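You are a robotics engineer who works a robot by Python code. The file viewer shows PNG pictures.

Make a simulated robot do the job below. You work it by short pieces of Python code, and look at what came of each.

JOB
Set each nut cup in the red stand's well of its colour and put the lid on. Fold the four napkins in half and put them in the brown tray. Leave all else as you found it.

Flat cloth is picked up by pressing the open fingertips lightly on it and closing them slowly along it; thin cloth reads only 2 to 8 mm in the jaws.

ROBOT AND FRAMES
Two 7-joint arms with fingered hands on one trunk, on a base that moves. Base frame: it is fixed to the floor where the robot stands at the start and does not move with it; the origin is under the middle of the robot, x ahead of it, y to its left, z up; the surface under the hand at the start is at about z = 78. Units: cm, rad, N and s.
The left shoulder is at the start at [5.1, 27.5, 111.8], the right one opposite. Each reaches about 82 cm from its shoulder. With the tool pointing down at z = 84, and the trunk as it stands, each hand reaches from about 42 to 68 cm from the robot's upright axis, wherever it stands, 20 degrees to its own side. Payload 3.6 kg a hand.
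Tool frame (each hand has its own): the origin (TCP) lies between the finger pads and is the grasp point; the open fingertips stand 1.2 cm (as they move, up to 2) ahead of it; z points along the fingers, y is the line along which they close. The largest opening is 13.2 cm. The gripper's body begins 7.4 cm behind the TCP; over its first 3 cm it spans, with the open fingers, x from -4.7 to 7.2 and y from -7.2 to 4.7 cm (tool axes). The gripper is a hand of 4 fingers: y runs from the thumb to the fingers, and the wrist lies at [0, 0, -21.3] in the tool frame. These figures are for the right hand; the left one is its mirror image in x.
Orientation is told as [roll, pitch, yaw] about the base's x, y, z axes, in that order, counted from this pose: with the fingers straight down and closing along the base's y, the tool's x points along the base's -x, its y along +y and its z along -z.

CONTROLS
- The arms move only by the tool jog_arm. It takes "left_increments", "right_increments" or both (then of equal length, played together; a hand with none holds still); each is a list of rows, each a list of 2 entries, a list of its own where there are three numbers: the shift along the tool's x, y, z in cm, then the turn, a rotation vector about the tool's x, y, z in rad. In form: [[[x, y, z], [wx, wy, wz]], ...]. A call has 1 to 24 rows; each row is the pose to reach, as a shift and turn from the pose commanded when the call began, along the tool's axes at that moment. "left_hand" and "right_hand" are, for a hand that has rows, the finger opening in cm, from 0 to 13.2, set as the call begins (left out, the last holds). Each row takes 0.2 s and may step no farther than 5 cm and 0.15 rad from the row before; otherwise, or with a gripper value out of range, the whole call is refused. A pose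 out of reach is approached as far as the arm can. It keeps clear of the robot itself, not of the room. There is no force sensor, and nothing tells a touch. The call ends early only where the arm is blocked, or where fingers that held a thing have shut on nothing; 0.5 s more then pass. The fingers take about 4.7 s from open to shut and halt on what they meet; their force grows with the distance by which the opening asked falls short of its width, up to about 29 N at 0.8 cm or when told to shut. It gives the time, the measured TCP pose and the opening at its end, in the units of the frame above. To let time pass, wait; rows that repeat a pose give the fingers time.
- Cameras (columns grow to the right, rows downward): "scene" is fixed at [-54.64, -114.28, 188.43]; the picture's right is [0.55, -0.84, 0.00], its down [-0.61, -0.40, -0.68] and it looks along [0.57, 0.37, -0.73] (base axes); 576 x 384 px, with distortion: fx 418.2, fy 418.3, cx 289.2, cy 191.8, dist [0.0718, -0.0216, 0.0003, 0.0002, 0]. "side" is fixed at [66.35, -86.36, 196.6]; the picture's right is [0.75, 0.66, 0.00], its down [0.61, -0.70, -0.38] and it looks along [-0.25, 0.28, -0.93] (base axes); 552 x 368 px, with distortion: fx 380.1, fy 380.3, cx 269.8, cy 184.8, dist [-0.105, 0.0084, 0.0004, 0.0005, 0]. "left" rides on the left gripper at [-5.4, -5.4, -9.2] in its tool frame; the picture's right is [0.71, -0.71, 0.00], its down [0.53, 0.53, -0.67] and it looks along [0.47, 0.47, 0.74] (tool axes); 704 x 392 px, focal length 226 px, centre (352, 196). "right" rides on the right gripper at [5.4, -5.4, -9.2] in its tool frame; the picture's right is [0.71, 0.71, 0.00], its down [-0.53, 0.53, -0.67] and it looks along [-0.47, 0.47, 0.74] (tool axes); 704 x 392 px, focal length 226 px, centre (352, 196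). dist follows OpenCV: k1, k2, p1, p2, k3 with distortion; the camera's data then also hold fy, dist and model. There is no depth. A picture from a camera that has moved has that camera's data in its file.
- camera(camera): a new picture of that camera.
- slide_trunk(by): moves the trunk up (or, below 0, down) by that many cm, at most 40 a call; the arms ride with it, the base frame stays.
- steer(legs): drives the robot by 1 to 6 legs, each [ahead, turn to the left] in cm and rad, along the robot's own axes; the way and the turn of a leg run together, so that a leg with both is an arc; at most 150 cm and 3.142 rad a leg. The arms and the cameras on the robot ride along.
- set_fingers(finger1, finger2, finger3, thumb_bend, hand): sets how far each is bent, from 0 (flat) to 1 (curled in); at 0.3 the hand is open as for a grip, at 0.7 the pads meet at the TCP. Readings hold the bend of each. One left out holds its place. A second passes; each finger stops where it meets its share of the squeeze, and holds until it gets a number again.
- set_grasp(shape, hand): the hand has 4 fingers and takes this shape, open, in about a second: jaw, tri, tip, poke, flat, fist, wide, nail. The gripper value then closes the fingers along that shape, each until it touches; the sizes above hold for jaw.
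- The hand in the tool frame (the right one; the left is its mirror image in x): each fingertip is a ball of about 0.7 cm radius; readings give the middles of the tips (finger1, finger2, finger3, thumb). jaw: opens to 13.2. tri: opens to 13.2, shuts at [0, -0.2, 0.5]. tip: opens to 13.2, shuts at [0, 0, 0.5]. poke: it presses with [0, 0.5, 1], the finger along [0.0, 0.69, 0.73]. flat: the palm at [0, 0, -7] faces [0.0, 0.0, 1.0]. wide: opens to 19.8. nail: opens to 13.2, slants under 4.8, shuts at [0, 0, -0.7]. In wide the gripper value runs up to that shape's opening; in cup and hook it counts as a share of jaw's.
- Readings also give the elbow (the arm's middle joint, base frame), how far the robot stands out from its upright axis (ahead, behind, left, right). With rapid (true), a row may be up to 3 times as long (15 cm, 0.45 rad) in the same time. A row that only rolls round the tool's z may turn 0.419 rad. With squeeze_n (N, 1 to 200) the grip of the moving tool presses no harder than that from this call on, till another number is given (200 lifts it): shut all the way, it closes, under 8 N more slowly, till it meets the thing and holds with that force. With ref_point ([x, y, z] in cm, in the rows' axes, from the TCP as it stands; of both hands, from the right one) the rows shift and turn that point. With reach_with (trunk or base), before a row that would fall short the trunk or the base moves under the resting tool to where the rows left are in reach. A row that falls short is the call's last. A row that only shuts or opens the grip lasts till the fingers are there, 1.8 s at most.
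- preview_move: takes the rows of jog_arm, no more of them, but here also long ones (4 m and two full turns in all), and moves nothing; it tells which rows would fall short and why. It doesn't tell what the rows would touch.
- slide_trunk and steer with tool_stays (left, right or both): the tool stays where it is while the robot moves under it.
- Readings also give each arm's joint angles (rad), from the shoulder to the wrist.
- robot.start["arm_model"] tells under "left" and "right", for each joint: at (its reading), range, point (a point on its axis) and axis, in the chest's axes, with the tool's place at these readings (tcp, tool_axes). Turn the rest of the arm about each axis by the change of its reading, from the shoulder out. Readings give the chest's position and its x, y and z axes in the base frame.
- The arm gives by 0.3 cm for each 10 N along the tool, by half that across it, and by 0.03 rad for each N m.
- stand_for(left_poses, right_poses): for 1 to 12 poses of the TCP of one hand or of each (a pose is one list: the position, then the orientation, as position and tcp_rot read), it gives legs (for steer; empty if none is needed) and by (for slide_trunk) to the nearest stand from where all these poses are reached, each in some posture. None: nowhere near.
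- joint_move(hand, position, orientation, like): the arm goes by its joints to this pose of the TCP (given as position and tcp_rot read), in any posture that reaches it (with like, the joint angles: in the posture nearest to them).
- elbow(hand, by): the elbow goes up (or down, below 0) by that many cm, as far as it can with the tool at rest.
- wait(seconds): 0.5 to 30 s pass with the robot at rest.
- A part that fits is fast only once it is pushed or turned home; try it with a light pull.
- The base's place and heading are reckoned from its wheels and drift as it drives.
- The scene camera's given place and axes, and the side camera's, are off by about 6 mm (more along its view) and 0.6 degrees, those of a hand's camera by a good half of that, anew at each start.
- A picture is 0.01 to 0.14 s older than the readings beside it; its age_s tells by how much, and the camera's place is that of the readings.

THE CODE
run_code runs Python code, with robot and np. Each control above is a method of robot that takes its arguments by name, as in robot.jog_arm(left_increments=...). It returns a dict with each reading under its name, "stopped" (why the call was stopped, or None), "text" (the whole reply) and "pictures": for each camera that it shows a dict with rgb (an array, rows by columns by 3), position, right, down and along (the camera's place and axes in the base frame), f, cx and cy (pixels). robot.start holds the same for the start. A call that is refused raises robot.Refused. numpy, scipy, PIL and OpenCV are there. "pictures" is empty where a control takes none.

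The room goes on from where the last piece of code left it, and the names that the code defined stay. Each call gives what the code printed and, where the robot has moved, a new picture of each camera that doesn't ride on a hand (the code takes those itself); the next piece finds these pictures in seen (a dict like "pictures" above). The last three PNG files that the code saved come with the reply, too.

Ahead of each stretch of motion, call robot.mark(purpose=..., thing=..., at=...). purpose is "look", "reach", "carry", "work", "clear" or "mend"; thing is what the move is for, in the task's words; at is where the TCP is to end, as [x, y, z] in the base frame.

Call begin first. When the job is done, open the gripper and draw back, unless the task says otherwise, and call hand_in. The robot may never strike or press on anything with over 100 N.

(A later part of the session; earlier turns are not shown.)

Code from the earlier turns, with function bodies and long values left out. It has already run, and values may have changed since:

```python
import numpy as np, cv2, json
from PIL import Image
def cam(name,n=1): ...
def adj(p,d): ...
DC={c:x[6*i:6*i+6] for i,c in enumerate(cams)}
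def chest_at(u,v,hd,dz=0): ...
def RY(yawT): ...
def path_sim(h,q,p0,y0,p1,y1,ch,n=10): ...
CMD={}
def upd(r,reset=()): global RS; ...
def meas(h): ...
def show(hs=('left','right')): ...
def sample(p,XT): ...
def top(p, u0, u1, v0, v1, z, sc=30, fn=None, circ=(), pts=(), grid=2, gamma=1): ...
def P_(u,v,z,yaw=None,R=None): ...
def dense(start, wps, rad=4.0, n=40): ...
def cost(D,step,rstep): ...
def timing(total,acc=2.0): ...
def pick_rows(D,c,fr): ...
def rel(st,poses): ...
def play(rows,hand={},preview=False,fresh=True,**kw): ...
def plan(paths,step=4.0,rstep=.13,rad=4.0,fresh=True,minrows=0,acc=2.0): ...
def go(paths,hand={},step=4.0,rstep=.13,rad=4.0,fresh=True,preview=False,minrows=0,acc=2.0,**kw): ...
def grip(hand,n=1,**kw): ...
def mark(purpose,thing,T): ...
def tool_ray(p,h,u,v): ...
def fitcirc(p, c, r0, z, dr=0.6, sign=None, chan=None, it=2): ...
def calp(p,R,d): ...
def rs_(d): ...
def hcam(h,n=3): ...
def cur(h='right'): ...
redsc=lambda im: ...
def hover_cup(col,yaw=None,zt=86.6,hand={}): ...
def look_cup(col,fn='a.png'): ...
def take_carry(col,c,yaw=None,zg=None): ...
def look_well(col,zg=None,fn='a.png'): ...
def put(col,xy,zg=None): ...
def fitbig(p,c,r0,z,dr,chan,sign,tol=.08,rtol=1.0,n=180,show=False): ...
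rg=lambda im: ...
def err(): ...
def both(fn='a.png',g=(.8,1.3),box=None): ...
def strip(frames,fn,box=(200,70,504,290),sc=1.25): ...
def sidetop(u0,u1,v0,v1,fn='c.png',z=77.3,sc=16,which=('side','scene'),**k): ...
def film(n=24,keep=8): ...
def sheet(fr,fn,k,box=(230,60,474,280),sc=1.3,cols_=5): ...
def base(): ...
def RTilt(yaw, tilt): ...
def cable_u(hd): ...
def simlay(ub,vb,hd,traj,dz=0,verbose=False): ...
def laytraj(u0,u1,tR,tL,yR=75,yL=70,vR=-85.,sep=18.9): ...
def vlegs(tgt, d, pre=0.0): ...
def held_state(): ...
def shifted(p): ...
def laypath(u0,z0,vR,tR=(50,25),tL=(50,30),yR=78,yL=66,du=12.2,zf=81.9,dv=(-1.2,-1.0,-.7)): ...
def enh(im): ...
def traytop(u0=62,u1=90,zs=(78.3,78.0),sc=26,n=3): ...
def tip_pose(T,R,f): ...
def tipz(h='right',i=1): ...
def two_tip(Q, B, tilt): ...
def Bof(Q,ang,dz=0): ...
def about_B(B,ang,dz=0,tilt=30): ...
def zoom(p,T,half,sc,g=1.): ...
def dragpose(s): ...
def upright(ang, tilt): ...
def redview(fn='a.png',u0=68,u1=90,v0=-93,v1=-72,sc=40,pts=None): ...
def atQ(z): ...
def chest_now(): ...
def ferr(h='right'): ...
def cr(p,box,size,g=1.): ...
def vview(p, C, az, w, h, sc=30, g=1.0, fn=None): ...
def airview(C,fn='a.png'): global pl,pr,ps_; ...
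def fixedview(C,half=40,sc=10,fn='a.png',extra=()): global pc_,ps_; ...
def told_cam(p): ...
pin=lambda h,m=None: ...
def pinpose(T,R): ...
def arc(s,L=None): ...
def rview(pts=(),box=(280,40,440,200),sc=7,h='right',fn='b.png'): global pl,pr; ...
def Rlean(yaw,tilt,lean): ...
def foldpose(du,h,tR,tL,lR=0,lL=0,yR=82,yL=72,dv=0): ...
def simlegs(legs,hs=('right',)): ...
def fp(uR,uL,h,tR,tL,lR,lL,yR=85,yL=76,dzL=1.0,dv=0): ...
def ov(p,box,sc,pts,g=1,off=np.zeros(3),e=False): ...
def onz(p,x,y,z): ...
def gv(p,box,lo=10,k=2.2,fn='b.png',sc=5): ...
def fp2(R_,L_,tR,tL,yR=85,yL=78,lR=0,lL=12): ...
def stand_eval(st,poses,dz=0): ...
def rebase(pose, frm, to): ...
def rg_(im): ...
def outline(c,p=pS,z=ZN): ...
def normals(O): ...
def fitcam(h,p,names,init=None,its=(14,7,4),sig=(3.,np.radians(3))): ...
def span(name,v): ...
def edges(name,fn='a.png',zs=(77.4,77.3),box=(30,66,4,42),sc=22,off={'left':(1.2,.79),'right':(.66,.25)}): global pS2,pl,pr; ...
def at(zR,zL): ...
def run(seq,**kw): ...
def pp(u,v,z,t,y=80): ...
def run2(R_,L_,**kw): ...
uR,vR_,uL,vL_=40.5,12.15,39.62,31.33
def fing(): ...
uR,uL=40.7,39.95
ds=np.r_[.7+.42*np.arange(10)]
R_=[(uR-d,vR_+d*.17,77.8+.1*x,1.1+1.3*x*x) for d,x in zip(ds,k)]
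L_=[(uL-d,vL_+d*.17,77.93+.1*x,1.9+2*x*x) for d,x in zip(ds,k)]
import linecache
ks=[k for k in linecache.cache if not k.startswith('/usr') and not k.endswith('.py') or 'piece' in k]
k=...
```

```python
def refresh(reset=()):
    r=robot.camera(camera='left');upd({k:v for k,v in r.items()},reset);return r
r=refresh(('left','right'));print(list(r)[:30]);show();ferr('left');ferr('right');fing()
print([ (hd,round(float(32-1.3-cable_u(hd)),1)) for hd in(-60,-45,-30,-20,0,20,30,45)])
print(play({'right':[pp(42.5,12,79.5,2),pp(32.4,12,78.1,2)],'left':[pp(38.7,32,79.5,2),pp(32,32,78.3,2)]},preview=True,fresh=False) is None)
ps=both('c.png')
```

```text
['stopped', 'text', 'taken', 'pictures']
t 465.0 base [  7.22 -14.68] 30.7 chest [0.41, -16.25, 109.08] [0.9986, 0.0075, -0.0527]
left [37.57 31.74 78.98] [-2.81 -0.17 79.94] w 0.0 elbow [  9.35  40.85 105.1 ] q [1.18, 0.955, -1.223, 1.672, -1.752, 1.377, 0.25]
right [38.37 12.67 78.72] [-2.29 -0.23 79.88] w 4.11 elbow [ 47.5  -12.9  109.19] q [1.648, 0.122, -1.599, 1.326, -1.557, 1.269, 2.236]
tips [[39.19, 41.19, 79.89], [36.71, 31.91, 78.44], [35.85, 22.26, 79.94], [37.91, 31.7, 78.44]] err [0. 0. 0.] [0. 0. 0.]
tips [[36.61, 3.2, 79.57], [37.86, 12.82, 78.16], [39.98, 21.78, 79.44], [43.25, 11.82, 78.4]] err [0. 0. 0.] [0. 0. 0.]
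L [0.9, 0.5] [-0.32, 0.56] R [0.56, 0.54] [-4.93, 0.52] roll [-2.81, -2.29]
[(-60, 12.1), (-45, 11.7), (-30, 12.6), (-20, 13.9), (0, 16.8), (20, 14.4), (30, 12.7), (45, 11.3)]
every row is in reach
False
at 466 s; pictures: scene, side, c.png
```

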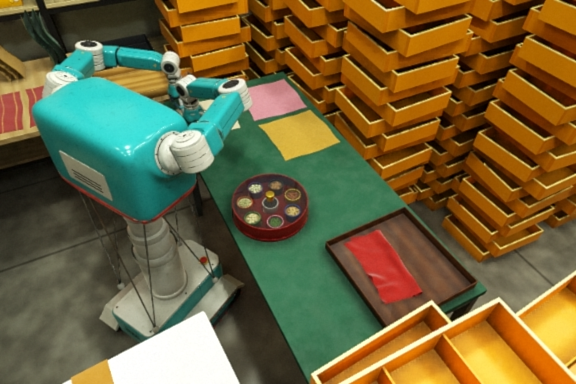

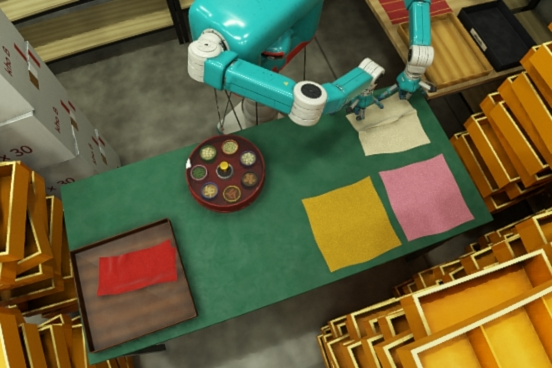

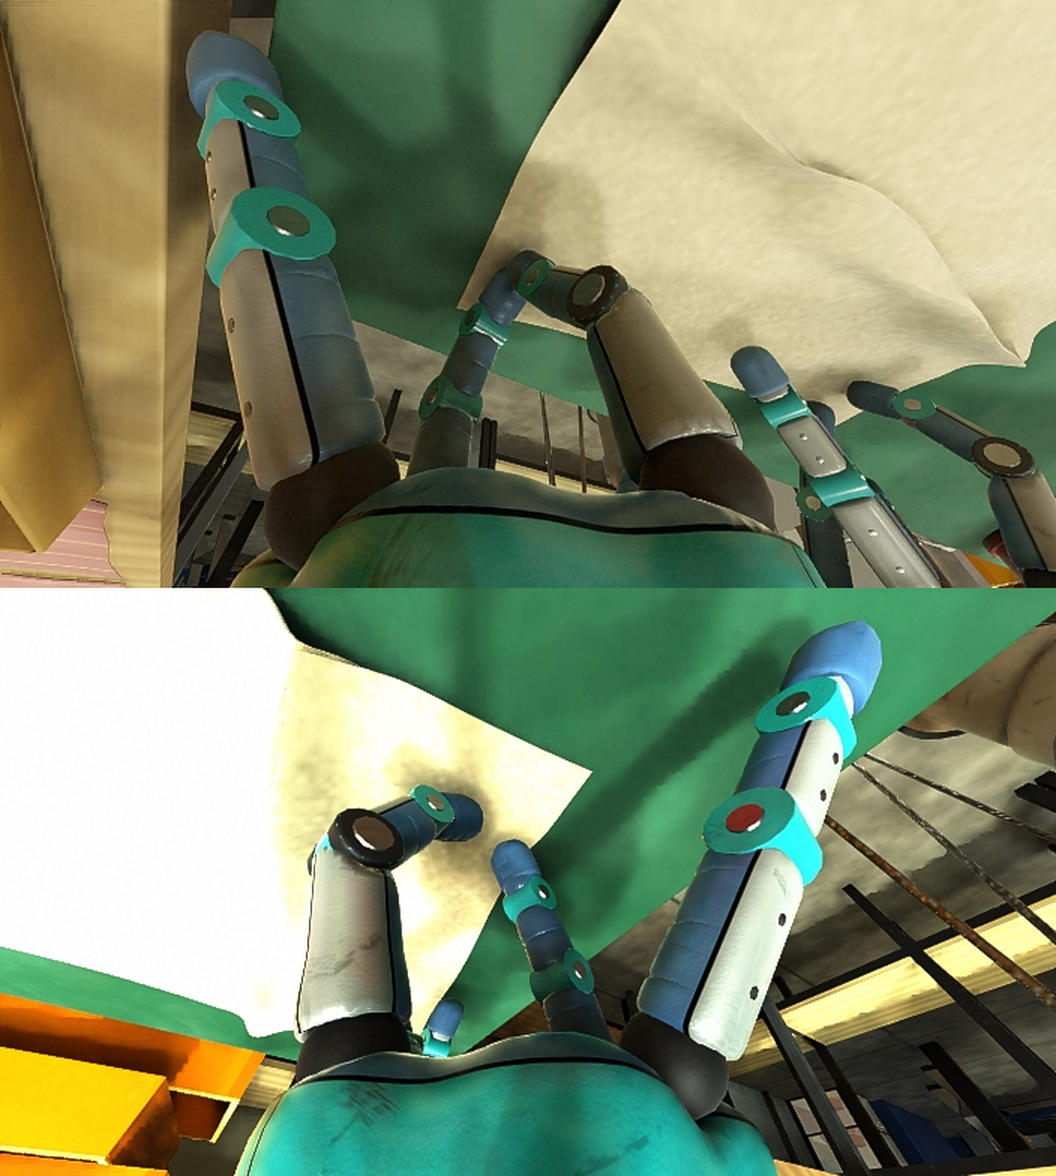

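```python
mark('mend','cream napkin: slide its near edge over the table edge',[38.7,32,78.8])
a=pin('right');b=pin('left');print(a,b)
r=run2([(a[0]+.1,a[1],78.9,2.3),(a[0]+.4,a[1],79.5,2.3)],[(b[0]+.1,b[1],79,2.8),(b[0]+.5,b[1],79.4,2.8)])
fing();pb=both('c.png',box=(200,50,510,300),g=(.9,2));edges('cream',box=(28,64,4,42))
```

```text
[38.39 12.66 78.22] [37.59 31.74 78.48]
None w 0.0 3.54 t 466.8 press [-0.45, -0.18] tips [[[37.36, 79.05], [37.96, 78.93]], [[39.21, 79.13], [43.64, 79.36]]]
L [0.62, 0.37] [0.02, 0.52] R [-0.27, 0.7] [-4.77, 0.65] roll [-2.41, -2.29]
at 469 s; pictures: scene, side, c.png, a.png, b.png
```

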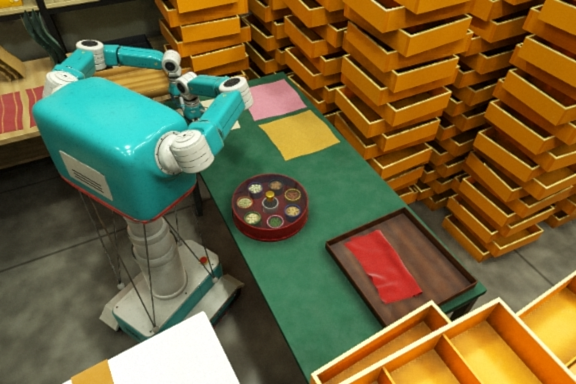

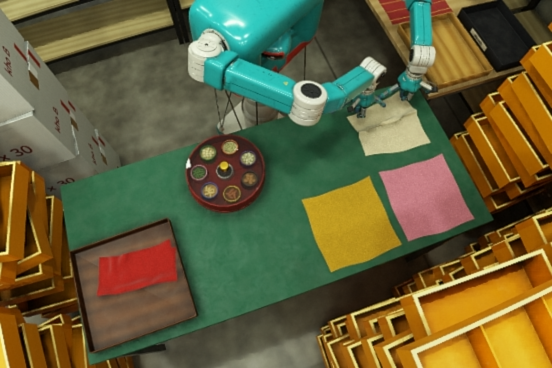

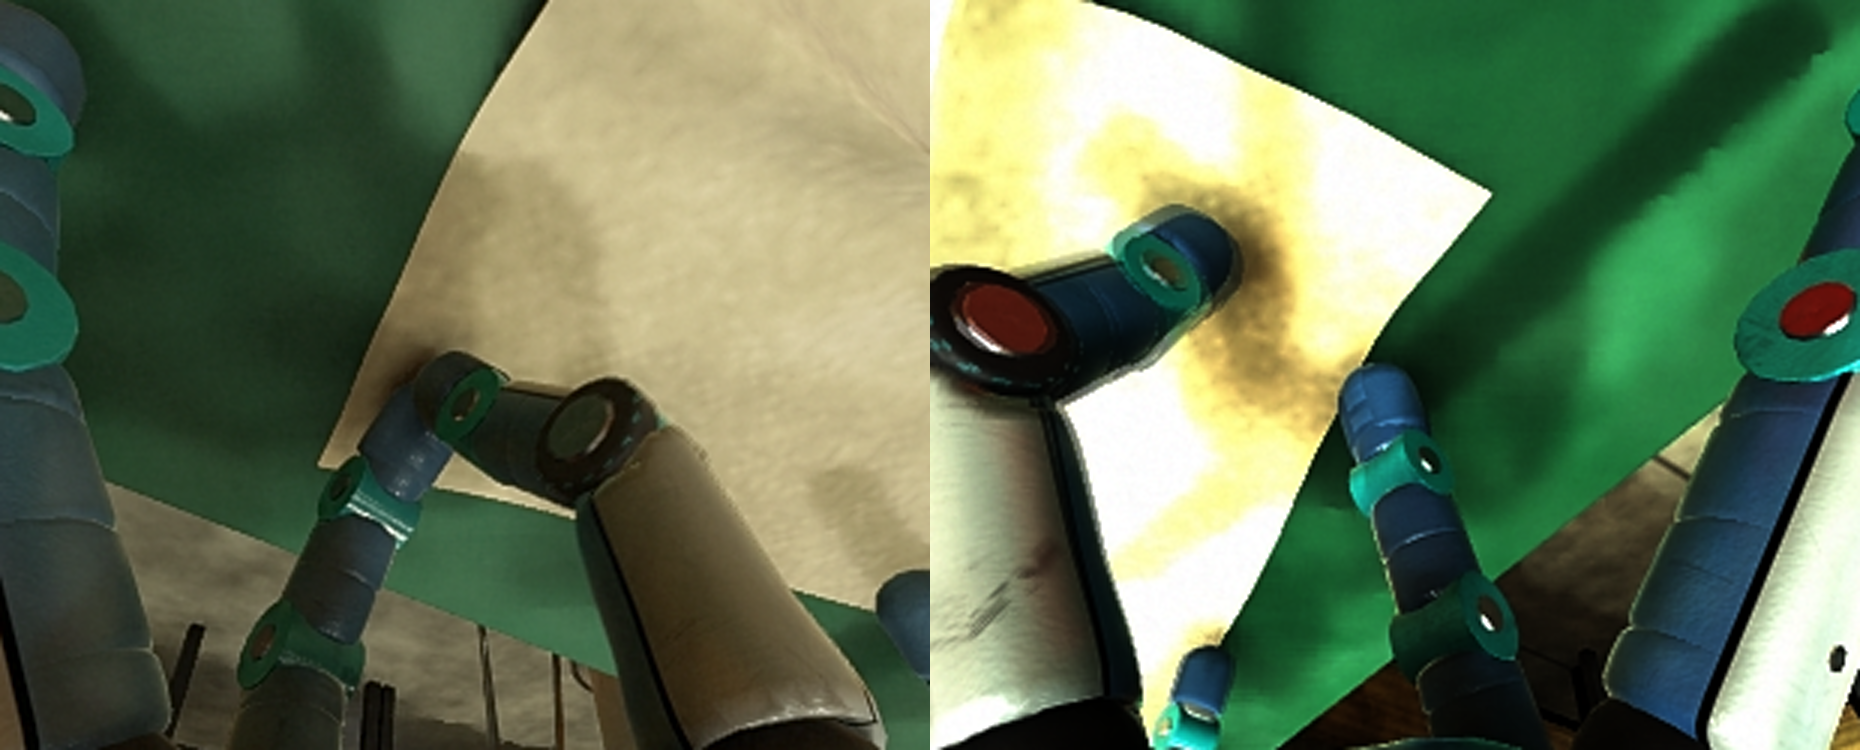

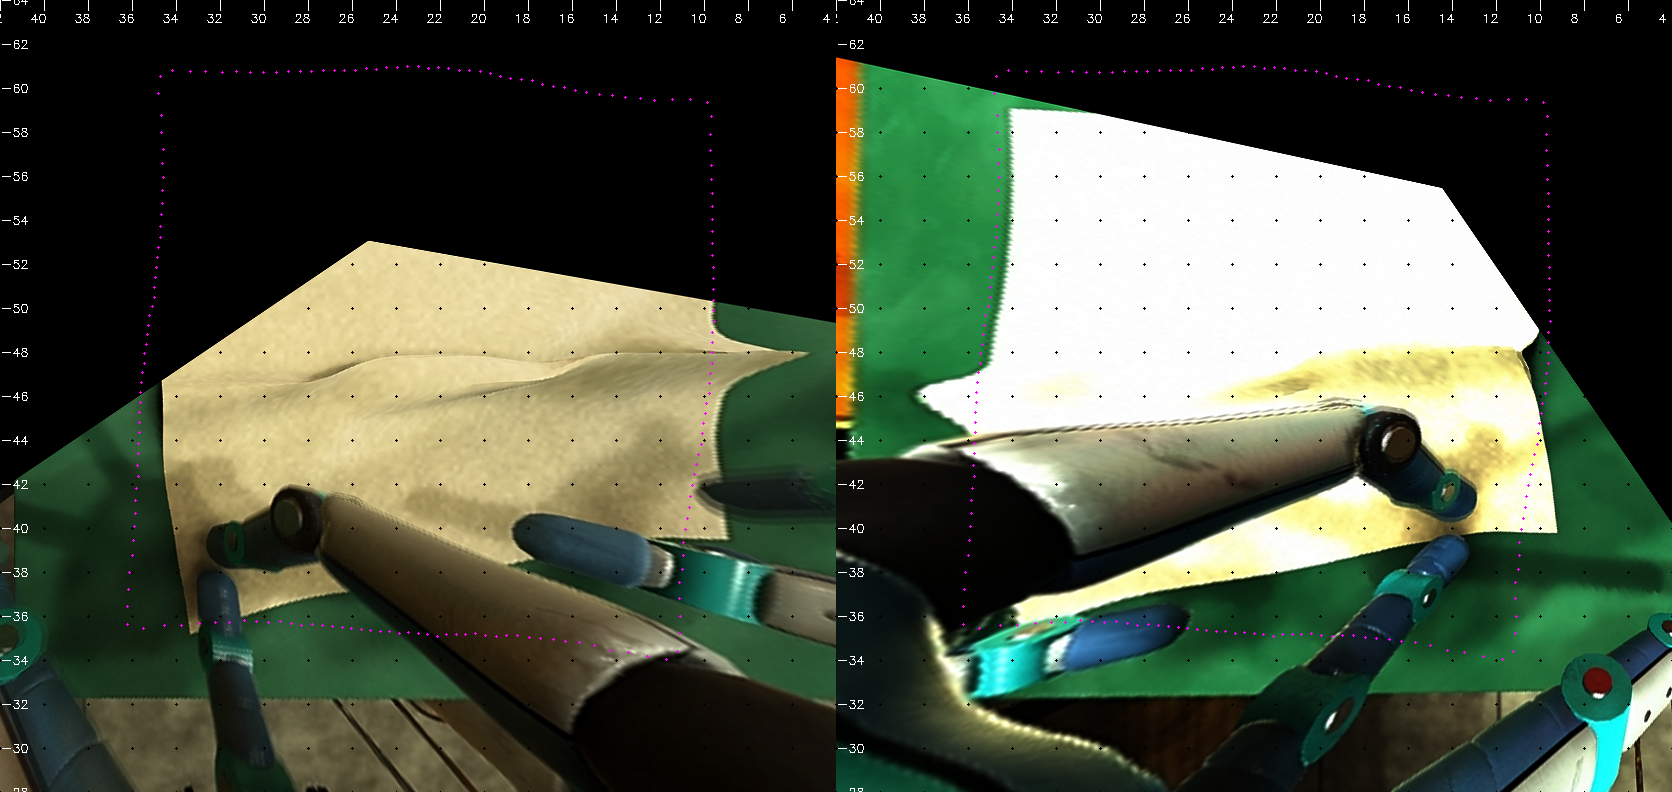

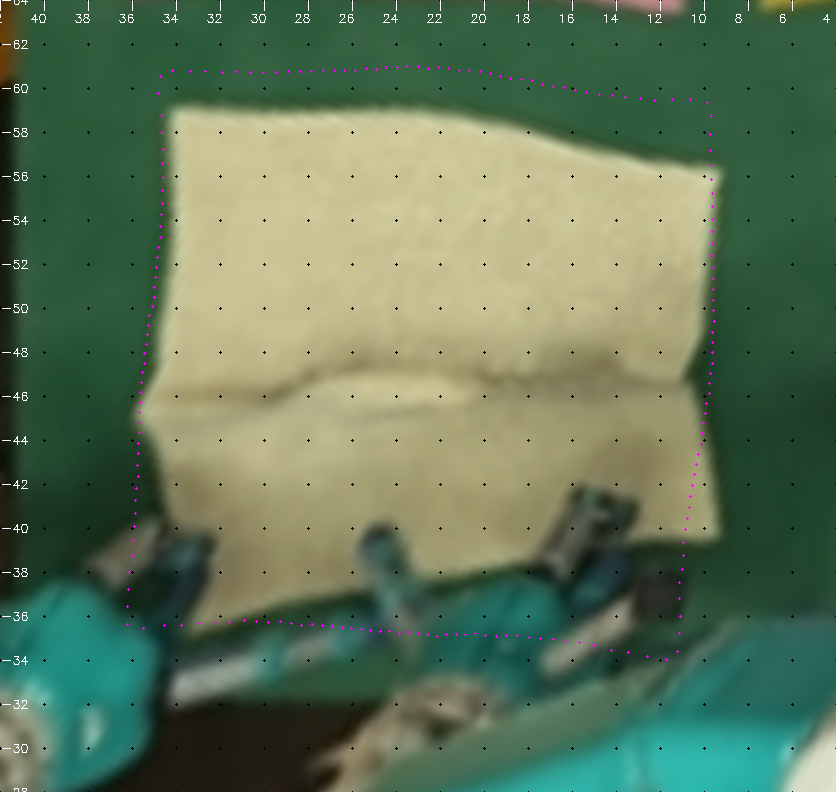

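```python
for h in('left','right'): CMD[h]=meas(h)
a=pin('right');b=pin('left');print(a,b)
R_=[(a[0]+.6,12.5,80.2,2),(40.8,12.3,80.8,1.5),(42.2,12.1,80.9,1),(43.0,12,80.6,1),(43.2,12,79.9,1),(43.2,12,79.2,1),(43.2,12,78.6,1),(43.2,12,78.15,1)]
L_=[(b[0]+.1+(38.6-b[0]-.1)*s,b[1]-.6*s,z,2.4-1.4*s) for s,z in zip([0,.2,.5,.8,1,1,1,1],[79.3,79.5,79.6,79.6,79.4,79.1,78.7,78.3])]
r=run2(R_,L_,hand={'left':0,'right':0},squeeze_n=12);fing()
pb=both('c.png',box=(200,50,510,300),g=(.9,2));edges('cream',box=(28,64,4,42))
```

```text
[38.94 12.65 79.32] [37.98 31.82 78.95]
None w 0.61 0.0 t 470.7 press [0.02, 0.4] tips [[[38.13, 78.62], [39.07, 78.56]], [[42.92, 78.3], [43.71, 78.64]]]
L [0.41, 0.19] [-0.55, 0.27] R [0.16, 0.75] [-0.64, 0.42] roll [-1.32, -0.97]
at 471 s; pictures: scene, side, c.png, a.png, b.png
```

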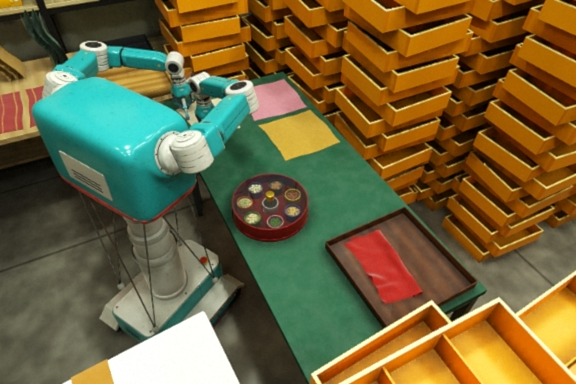

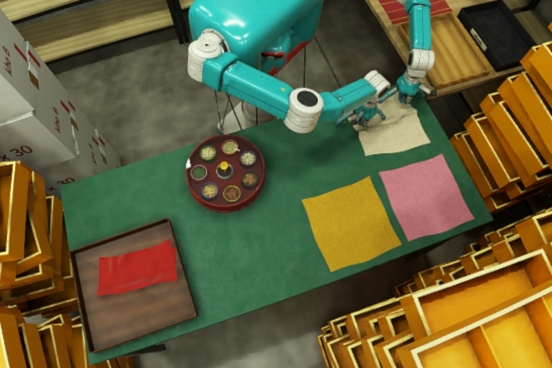

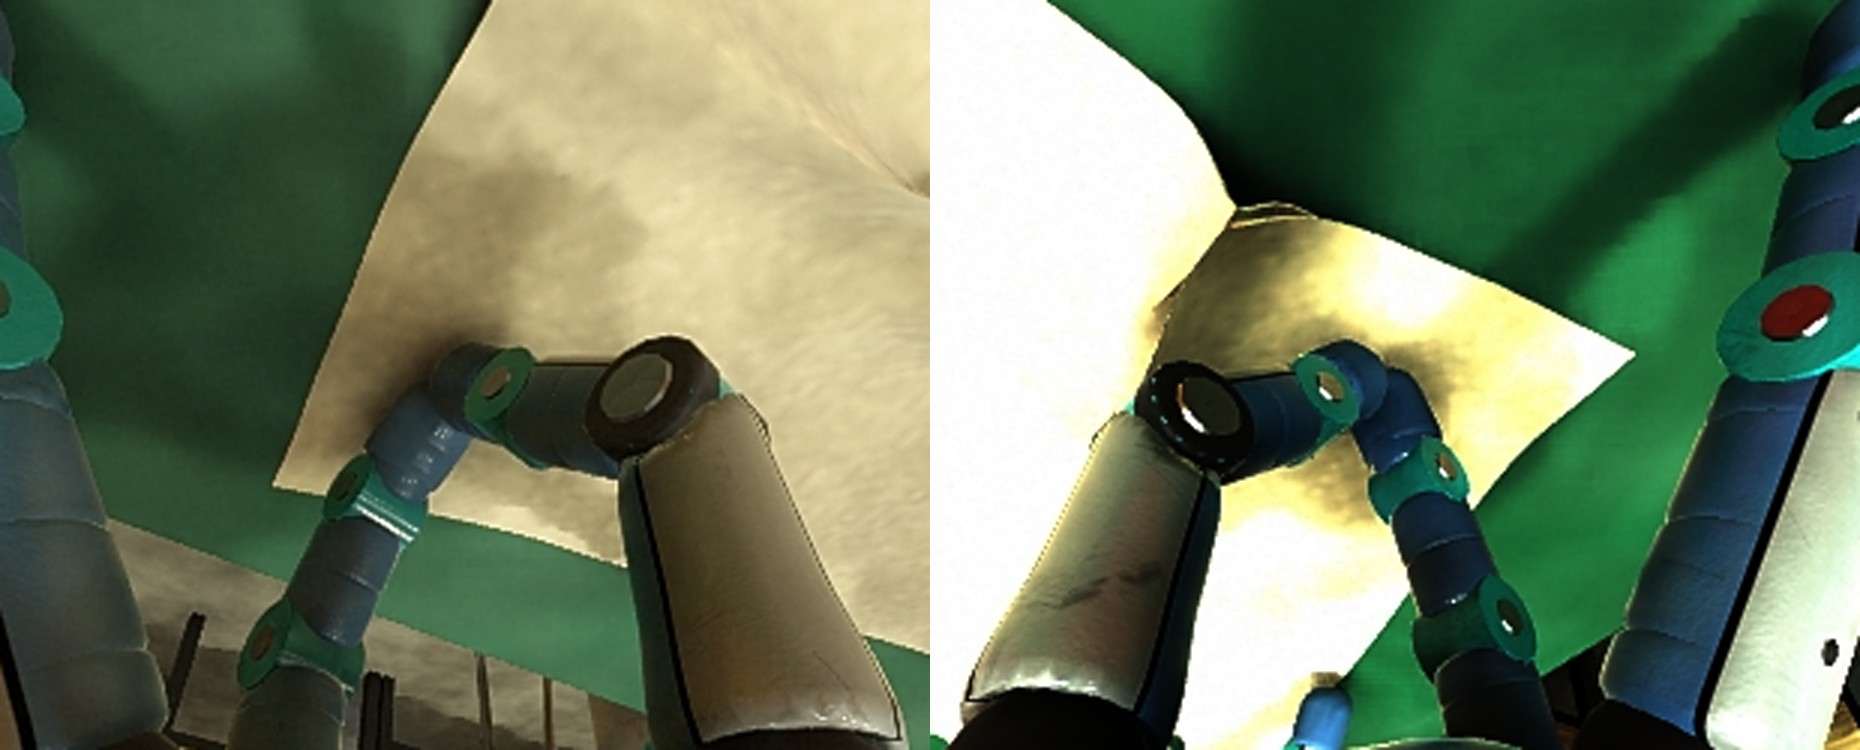

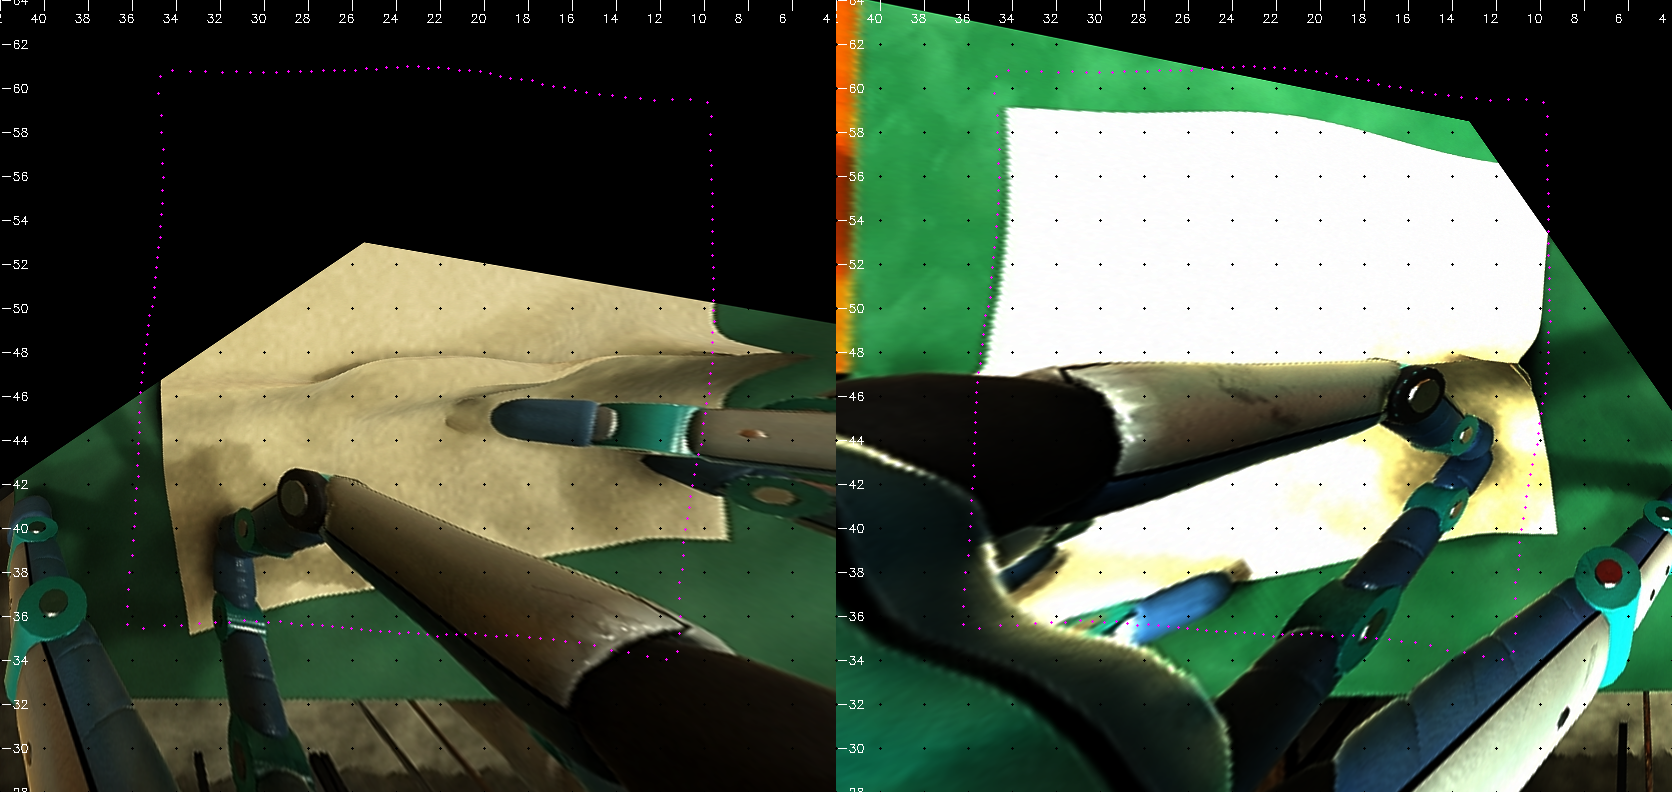

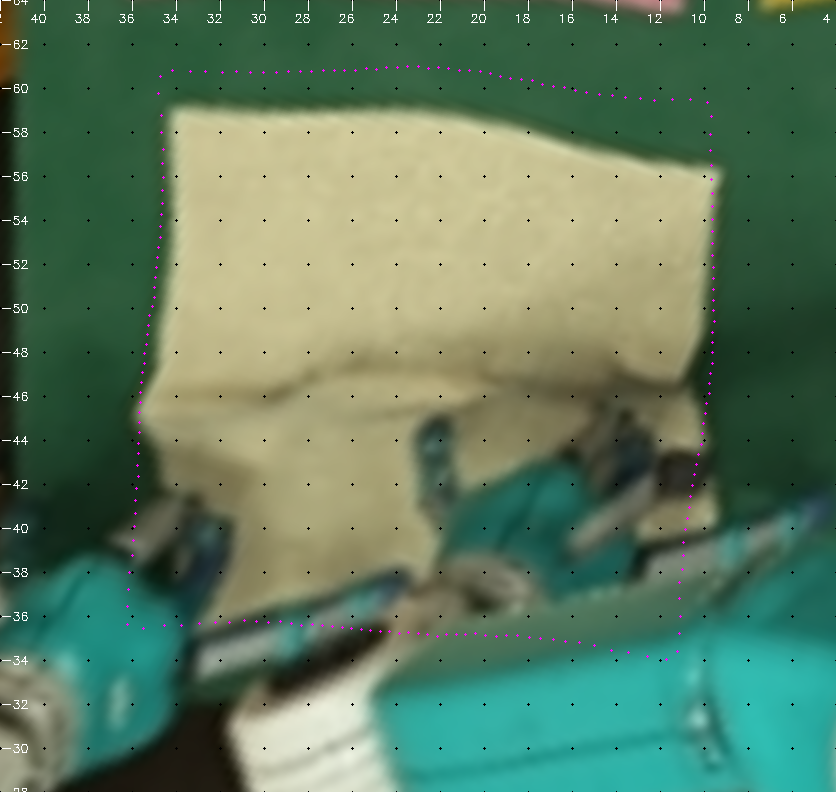

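```python
bv=pin('left')[1]
fs=[0,.04,.12,.24,.38,.52,.66,.79,.9,.97,1.]
R_=[(43.2-10.2*f,12+.1*f,78.27,1) for f in fs];L_=[(38.6-6.1*f,bv+.7*f,77.95,1) for f in fs]
mark('mend','cream napkin: slide its near edge over the table edge',[32.5,32,78.6])
r=run2(R_,L_);fing();show()
pb=both('c.png');edges('cream',box=(24,60,4,42))
```

```text
None w 0.0 0.0 t 473.3 press [0.47, 0.14] tips [[[32.58, 78.46], [33.26, 78.42]], [[33.3, 78.16], [34.18, 78.33]]]
L [0.25, 0.45] [-0.45, 0.51] R [-0.06, 0.75] [-0.96, 0.6] roll [-1.49, -1.09]
t 473.3 base [  7.22 -14.68] 30.7 chest [0.51, -16.29, 109.09] [0.9985, 0.0075, -0.0536]
left [32.8  31.76 78.92] [-1.49  0.   79.99] w 0.0 elbow [  5.7   42.18 105.8 ] q [1.126, 1.077, -1.218, 1.847, -1.756, 1.374, 0.298]
right [33.22 12.13 78.91] [-1.09  0.   80.16] w 0.0 elbow [ 46.26 -11.75 109.29] q [1.667, 0.072, -1.587, 1.414, -1.566, 1.267, 2.368]
at 473 s; pictures: scene, side, c.png, a.png, b.png
```

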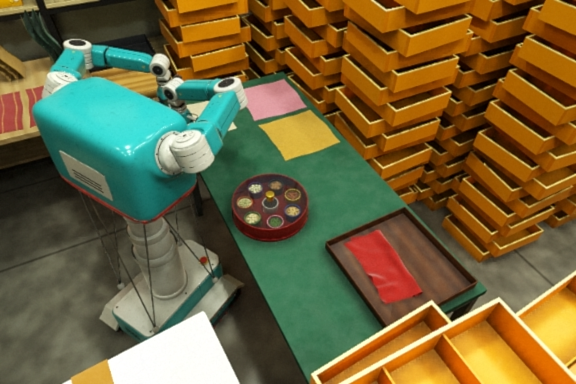

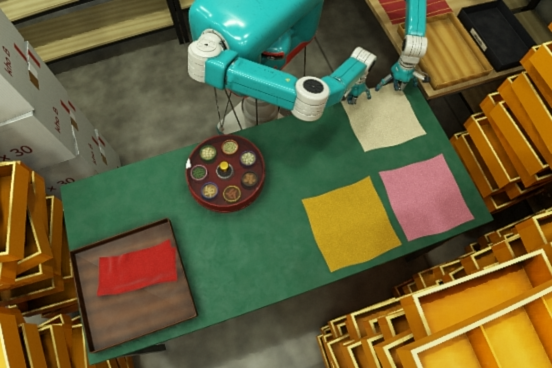

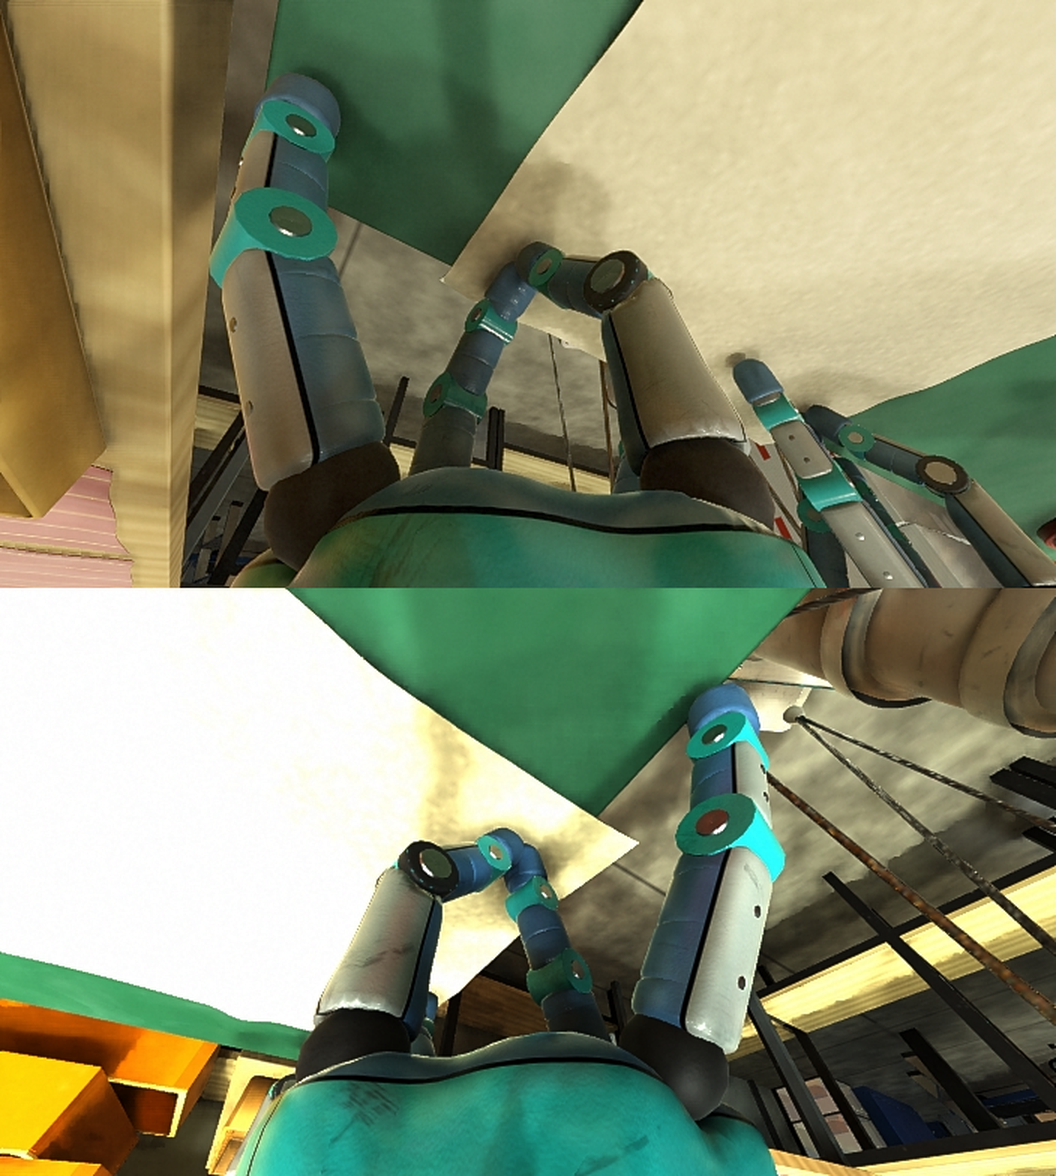

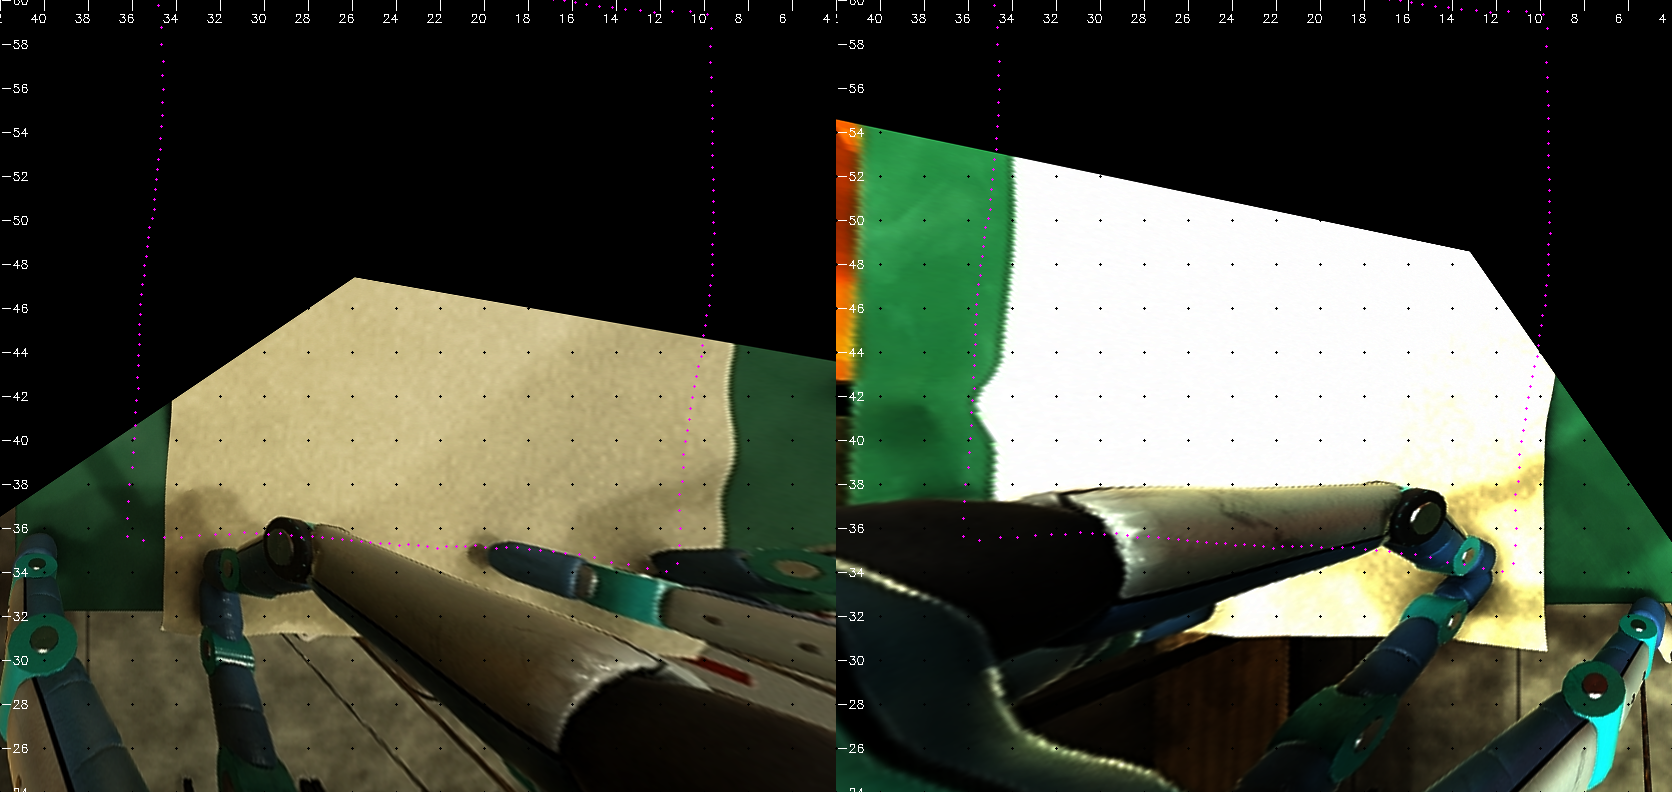

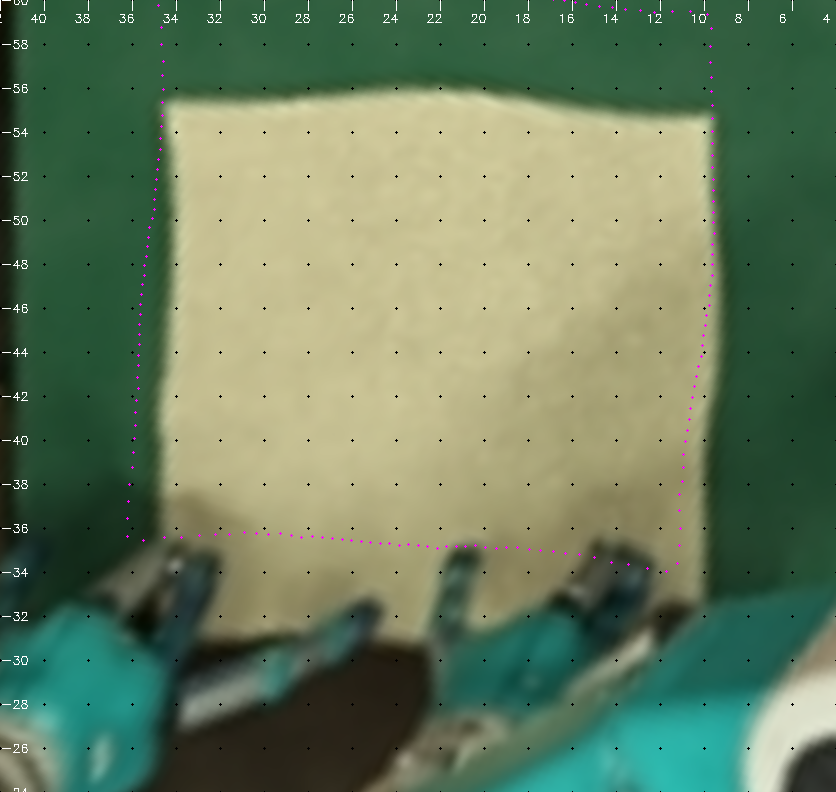

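```python
ps_=cam('scene',3);pd_=cam('side',3)
Image.fromarray(cv2.resize(ps_['rgb'][0:260,0:330],None,fx=4,fy=4,interpolation=cv2.INTER_CUBIC)).save('a.png')
ims=[top(adj(ps_,DC['scene']) if 'scene' in DC else ps_,-70,70,-20,110,77.,6,None,grid=10,gamma=.8),top(adj(pd_,DC['side']),-70,70,-20,110,77.,6,None,grid=10,gamma=.8)]
Image.fromarray(np.hstack(ims)).save('b.png')
def eposes(vR,vL,yaw=80,t=45):
    return {h:[pp(27,v,79,t,yaw),pp(33,v,78,t,yaw),pp(31.5,v,79,t,yaw),pp(40,v,104,30,yaw)] for h,v in(('right',vR),('left',vL))}
for st in[(-12,10,5),(-18,10,5),(-18,16,0),(-24,12,0),(-20,4,10),(-20,12,-10)]:
    print(st)
    for o in stand_eval(st,eposes(12,32)): print('  ',o)
```

```text
(-12, 10, 5)
   ('r', 0.0, [1.37, 0.18, -1.62, 1.9, -2.54, 1.89, 2.27], [24.3, -10.5, 101.4])
   ('r', 0.0, [1.38, 0.24, -1.62, 1.75, -2.55, 1.72, 2.15], [24.9, -11.9, 102.3])
   ('r', 0.0, [1.39, 0.23, -1.61, 1.81, -2.54, 1.78, 2.18], [25.0, -11.7, 102.5])
   ('r', 0.0, [1.76, 0.45, -1.13, 1.53, -1.93, 1.8, 1.62], [26.0, -14.4, 117.6])
   ('l', 2.73, [0.48, 0.97, -0.87, 2.39, -2.84, 1.36, 1.1], [0.1, 62.6, 93.1])
   ('l', 0.15, [0.74, 0.94, -1.1, 2.19, -2.84, 1.19, 1.21], [6.1, 61.0, 96.0])
   ('l', 0.16, [0.73, 0.96, -1.09, 2.26, -2.84, 1.24, 1.22], [5.6, 61.5, 96.3])
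   ('l', 0.0, [1.41, 0.95, -0.84, 1.85, -1.87, 1.6, 0.88], [15.2, 57.0, 112.7])
(-18, 10, 5)
   ('r', 0.0, [1.4, 0.25, -1.61, 1.77, -2.54, 1.74, 2.15], [19.1, -12.0, 102.8])
   ('r', 0.0, [1.4, 0.27, -1.61, 1.58, -2.54, 1.56, 2.03], [19.3, -12.5, 103.2])
   ('r', 0.0, [1.41, 0.27, -1.6, 1.65, -2.53, 1.62, 2.06], [19.4, -12.6, 103.6])
   ('r', 0.0, [1.8, 0.42, -1.2, 1.27, -1.92, 1.66, 1.44], [19.7, -13.0, 118.3])
   ('l', 0.0, [0.92, 1.0, -1.3, 2.21, -2.84, 1.16, 1.38], [2.5, 61.4, 100.3])
   ('l', 0.0, [0.99, 0.93, -1.3, 1.98, -2.76, 1.03, 1.3], [4.8, 59.5, 100.4])
   ('l', 0.0, [0.99, 0.96, -1.29, 2.05, -2.76, 1.07, 1.32], [4.3, 60.2, 100.9])
   ('l', 0.0, [1.62, 0.93, -1.15, 1.58, -1.75, 1.36, 0.76], [10.1, 54.9, 117.3])
(-18, 16, 0)
   ('r', 0.0, [1.36, 0.35, -1.61, 1.88, -2.61, 1.7, 2.08], [17.1, -12.6, 102.7])
   ('r', 0.0, [1.37, 0.35, -1.6, 1.68, -2.6, 1.52, 1.97], [17.2, -12.6, 103.1])
   ('r', 0.0, [1.38, 0.36, -1.59, 1.75, -2.59, 1.58, 1.99], [17.3, -12.8, 103.5])
   ('r', 0.0, [1.79, 0.48, -1.21, 1.34, -1.91, 1.62, 1.37], [17.5, -12.2, 118.4])
   ('l', 0.19, [1.41, 0.89, -1.85, 2.25, -2.84, 1.24, 1.93], [13.8, 59.5, 109.2])
   ('l', 0.0, [1.42, 0.86, -1.84, 2.03, -2.8, 1.06, 1.86], [14.3, 58.6, 109.3])
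   ('l', 0.0, [1.44, 0.88, -1.84, 2.1, -2.8, 1.1, 1.87], [14.1, 59.1, 109.8])
   ('l', 0.0, [2.03, 0.97, -1.74, 1.66, -1.51, 1.05, 0.96], [11.3, 56.2, 126.8])
(-24, 12, 0)
   ('r', 0.0, [1.43, 0.24, -1.59, 1.57, -2.54, 1.53, 1.97], [11.2, -12.7, 103.8])
   ('r', 0.0, [1.43, 0.2, -1.59, 1.31, -2.52, 1.35, 1.84], [11.0, -11.6, 103.5])
   ('r', 0.0, [1.44, 0.23, -1.58, 1.4, -2.52, 1.4, 1.87], [11.2, -12.1, 104.1])
   ('r', 0.0, [1.87, 0.22, -1.24, 0.78, -1.9, 1.49, 1.12], [10.5, -7.7, 118.2])
   ('l', 0.0, [1.17, 1.02, -1.54, 2.08, -2.79, 1.06, 1.58], [3.9, 60.2, 105.5])
   ('l', 0.0, [1.21, 0.94, -1.54, 1.83, -2.71, 0.91, 1.49], [5.6, 58.0, 105.4])
   ('l', 0.0, [1.22, 0.97, -1.54, 1.91, -2.71, 0.95, 1.51], [5.2, 58.8, 106.0])
   ('l', 0.0, [1.81, 0.94, -1.48, 1.39, -1.57, 1.17, 0.7], [7.4, 52.9, 121.5])
(-20, 4, 10)
   ('r', 0.0, [1.44, 0.17, -1.6, 1.58, -2.47, 1.7, 2.14], [18.2, -12.1, 103.5])
   ('r', 0.0, [1.43, 0.18, -1.6, 1.38, -2.48, 1.53, 2.02], [18.3, -12.4, 103.5])
   ('r', 0.0, [1.45, 0.19, -1.59, 1.45, -2.47, 1.58, 2.05], [18.5, -12.6, 104.0])
   ('r', 0.0, [1.83, 0.33, -1.22, 1.05, -1.93, 1.64, 1.41], [18.7, -12.7, 118.4])
   ('l', 0.0, [1.13, 1.07, -1.5, 2.06, -2.76, 0.88, 1.39], [-2.3, 57.4, 105.5])
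   ('l', 0.0, [1.2, 0.95, -1.52, 1.81, -2.66, 0.76, 1.3], [0.7, 54.9, 105.2])
   ('l', 0.0, [1.2, 1.0, -1.51, 1.89, -2.66, 0.8, 1.32], [-0.0, 55.7, 105.8])
   ('l', 0.0, [1.83, 0.9, -1.5, 1.35, -1.48, 1.11, 0.52], [4.4, 48.7, 121.8])
(-20, 12, -10)
   ('r', 0.0, [1.46, 0.06, -1.6, 1.52, -2.56, 1.51, 1.93], [10.1, -12.8, 103.3])
   ('r', 0.0, [1.46, 0.02, -1.59, 1.25, -2.54, 1.33, 1.79], [9.9, -11.5, 103.0])
   ('r', 0.0, [1.47, 0.04, -1.58, 1.34, -2.53, 1.39, 1.83], [10.1, -12.1, 103.5])
   ('r', 0.0, [1.93, 0.0, -1.17, 0.66, -1.92, 1.47, 1.05], [9.2, -6.4, 118.0])
   ('l', 2.14, [0.61, 1.25, -1.04, 2.37, -2.84, 1.26, 1.46], [5.8, 63.7, 101.1])
   ('l', 0.0, [0.68, 1.14, -1.06, 2.16, -2.84, 1.15, 1.37], [8.1, 61.3, 99.4])
   ('l', 0.0, [0.68, 1.16, -1.05, 2.23, -2.84, 1.19, 1.39], [7.7, 61.8, 99.9])
   ('l', 0.0, [1.36, 1.2, -0.86, 1.81, -1.83, 1.53, 0.88], [14.4, 57.2, 114.3])
at 473 s; pictures: a.png, b.png
```

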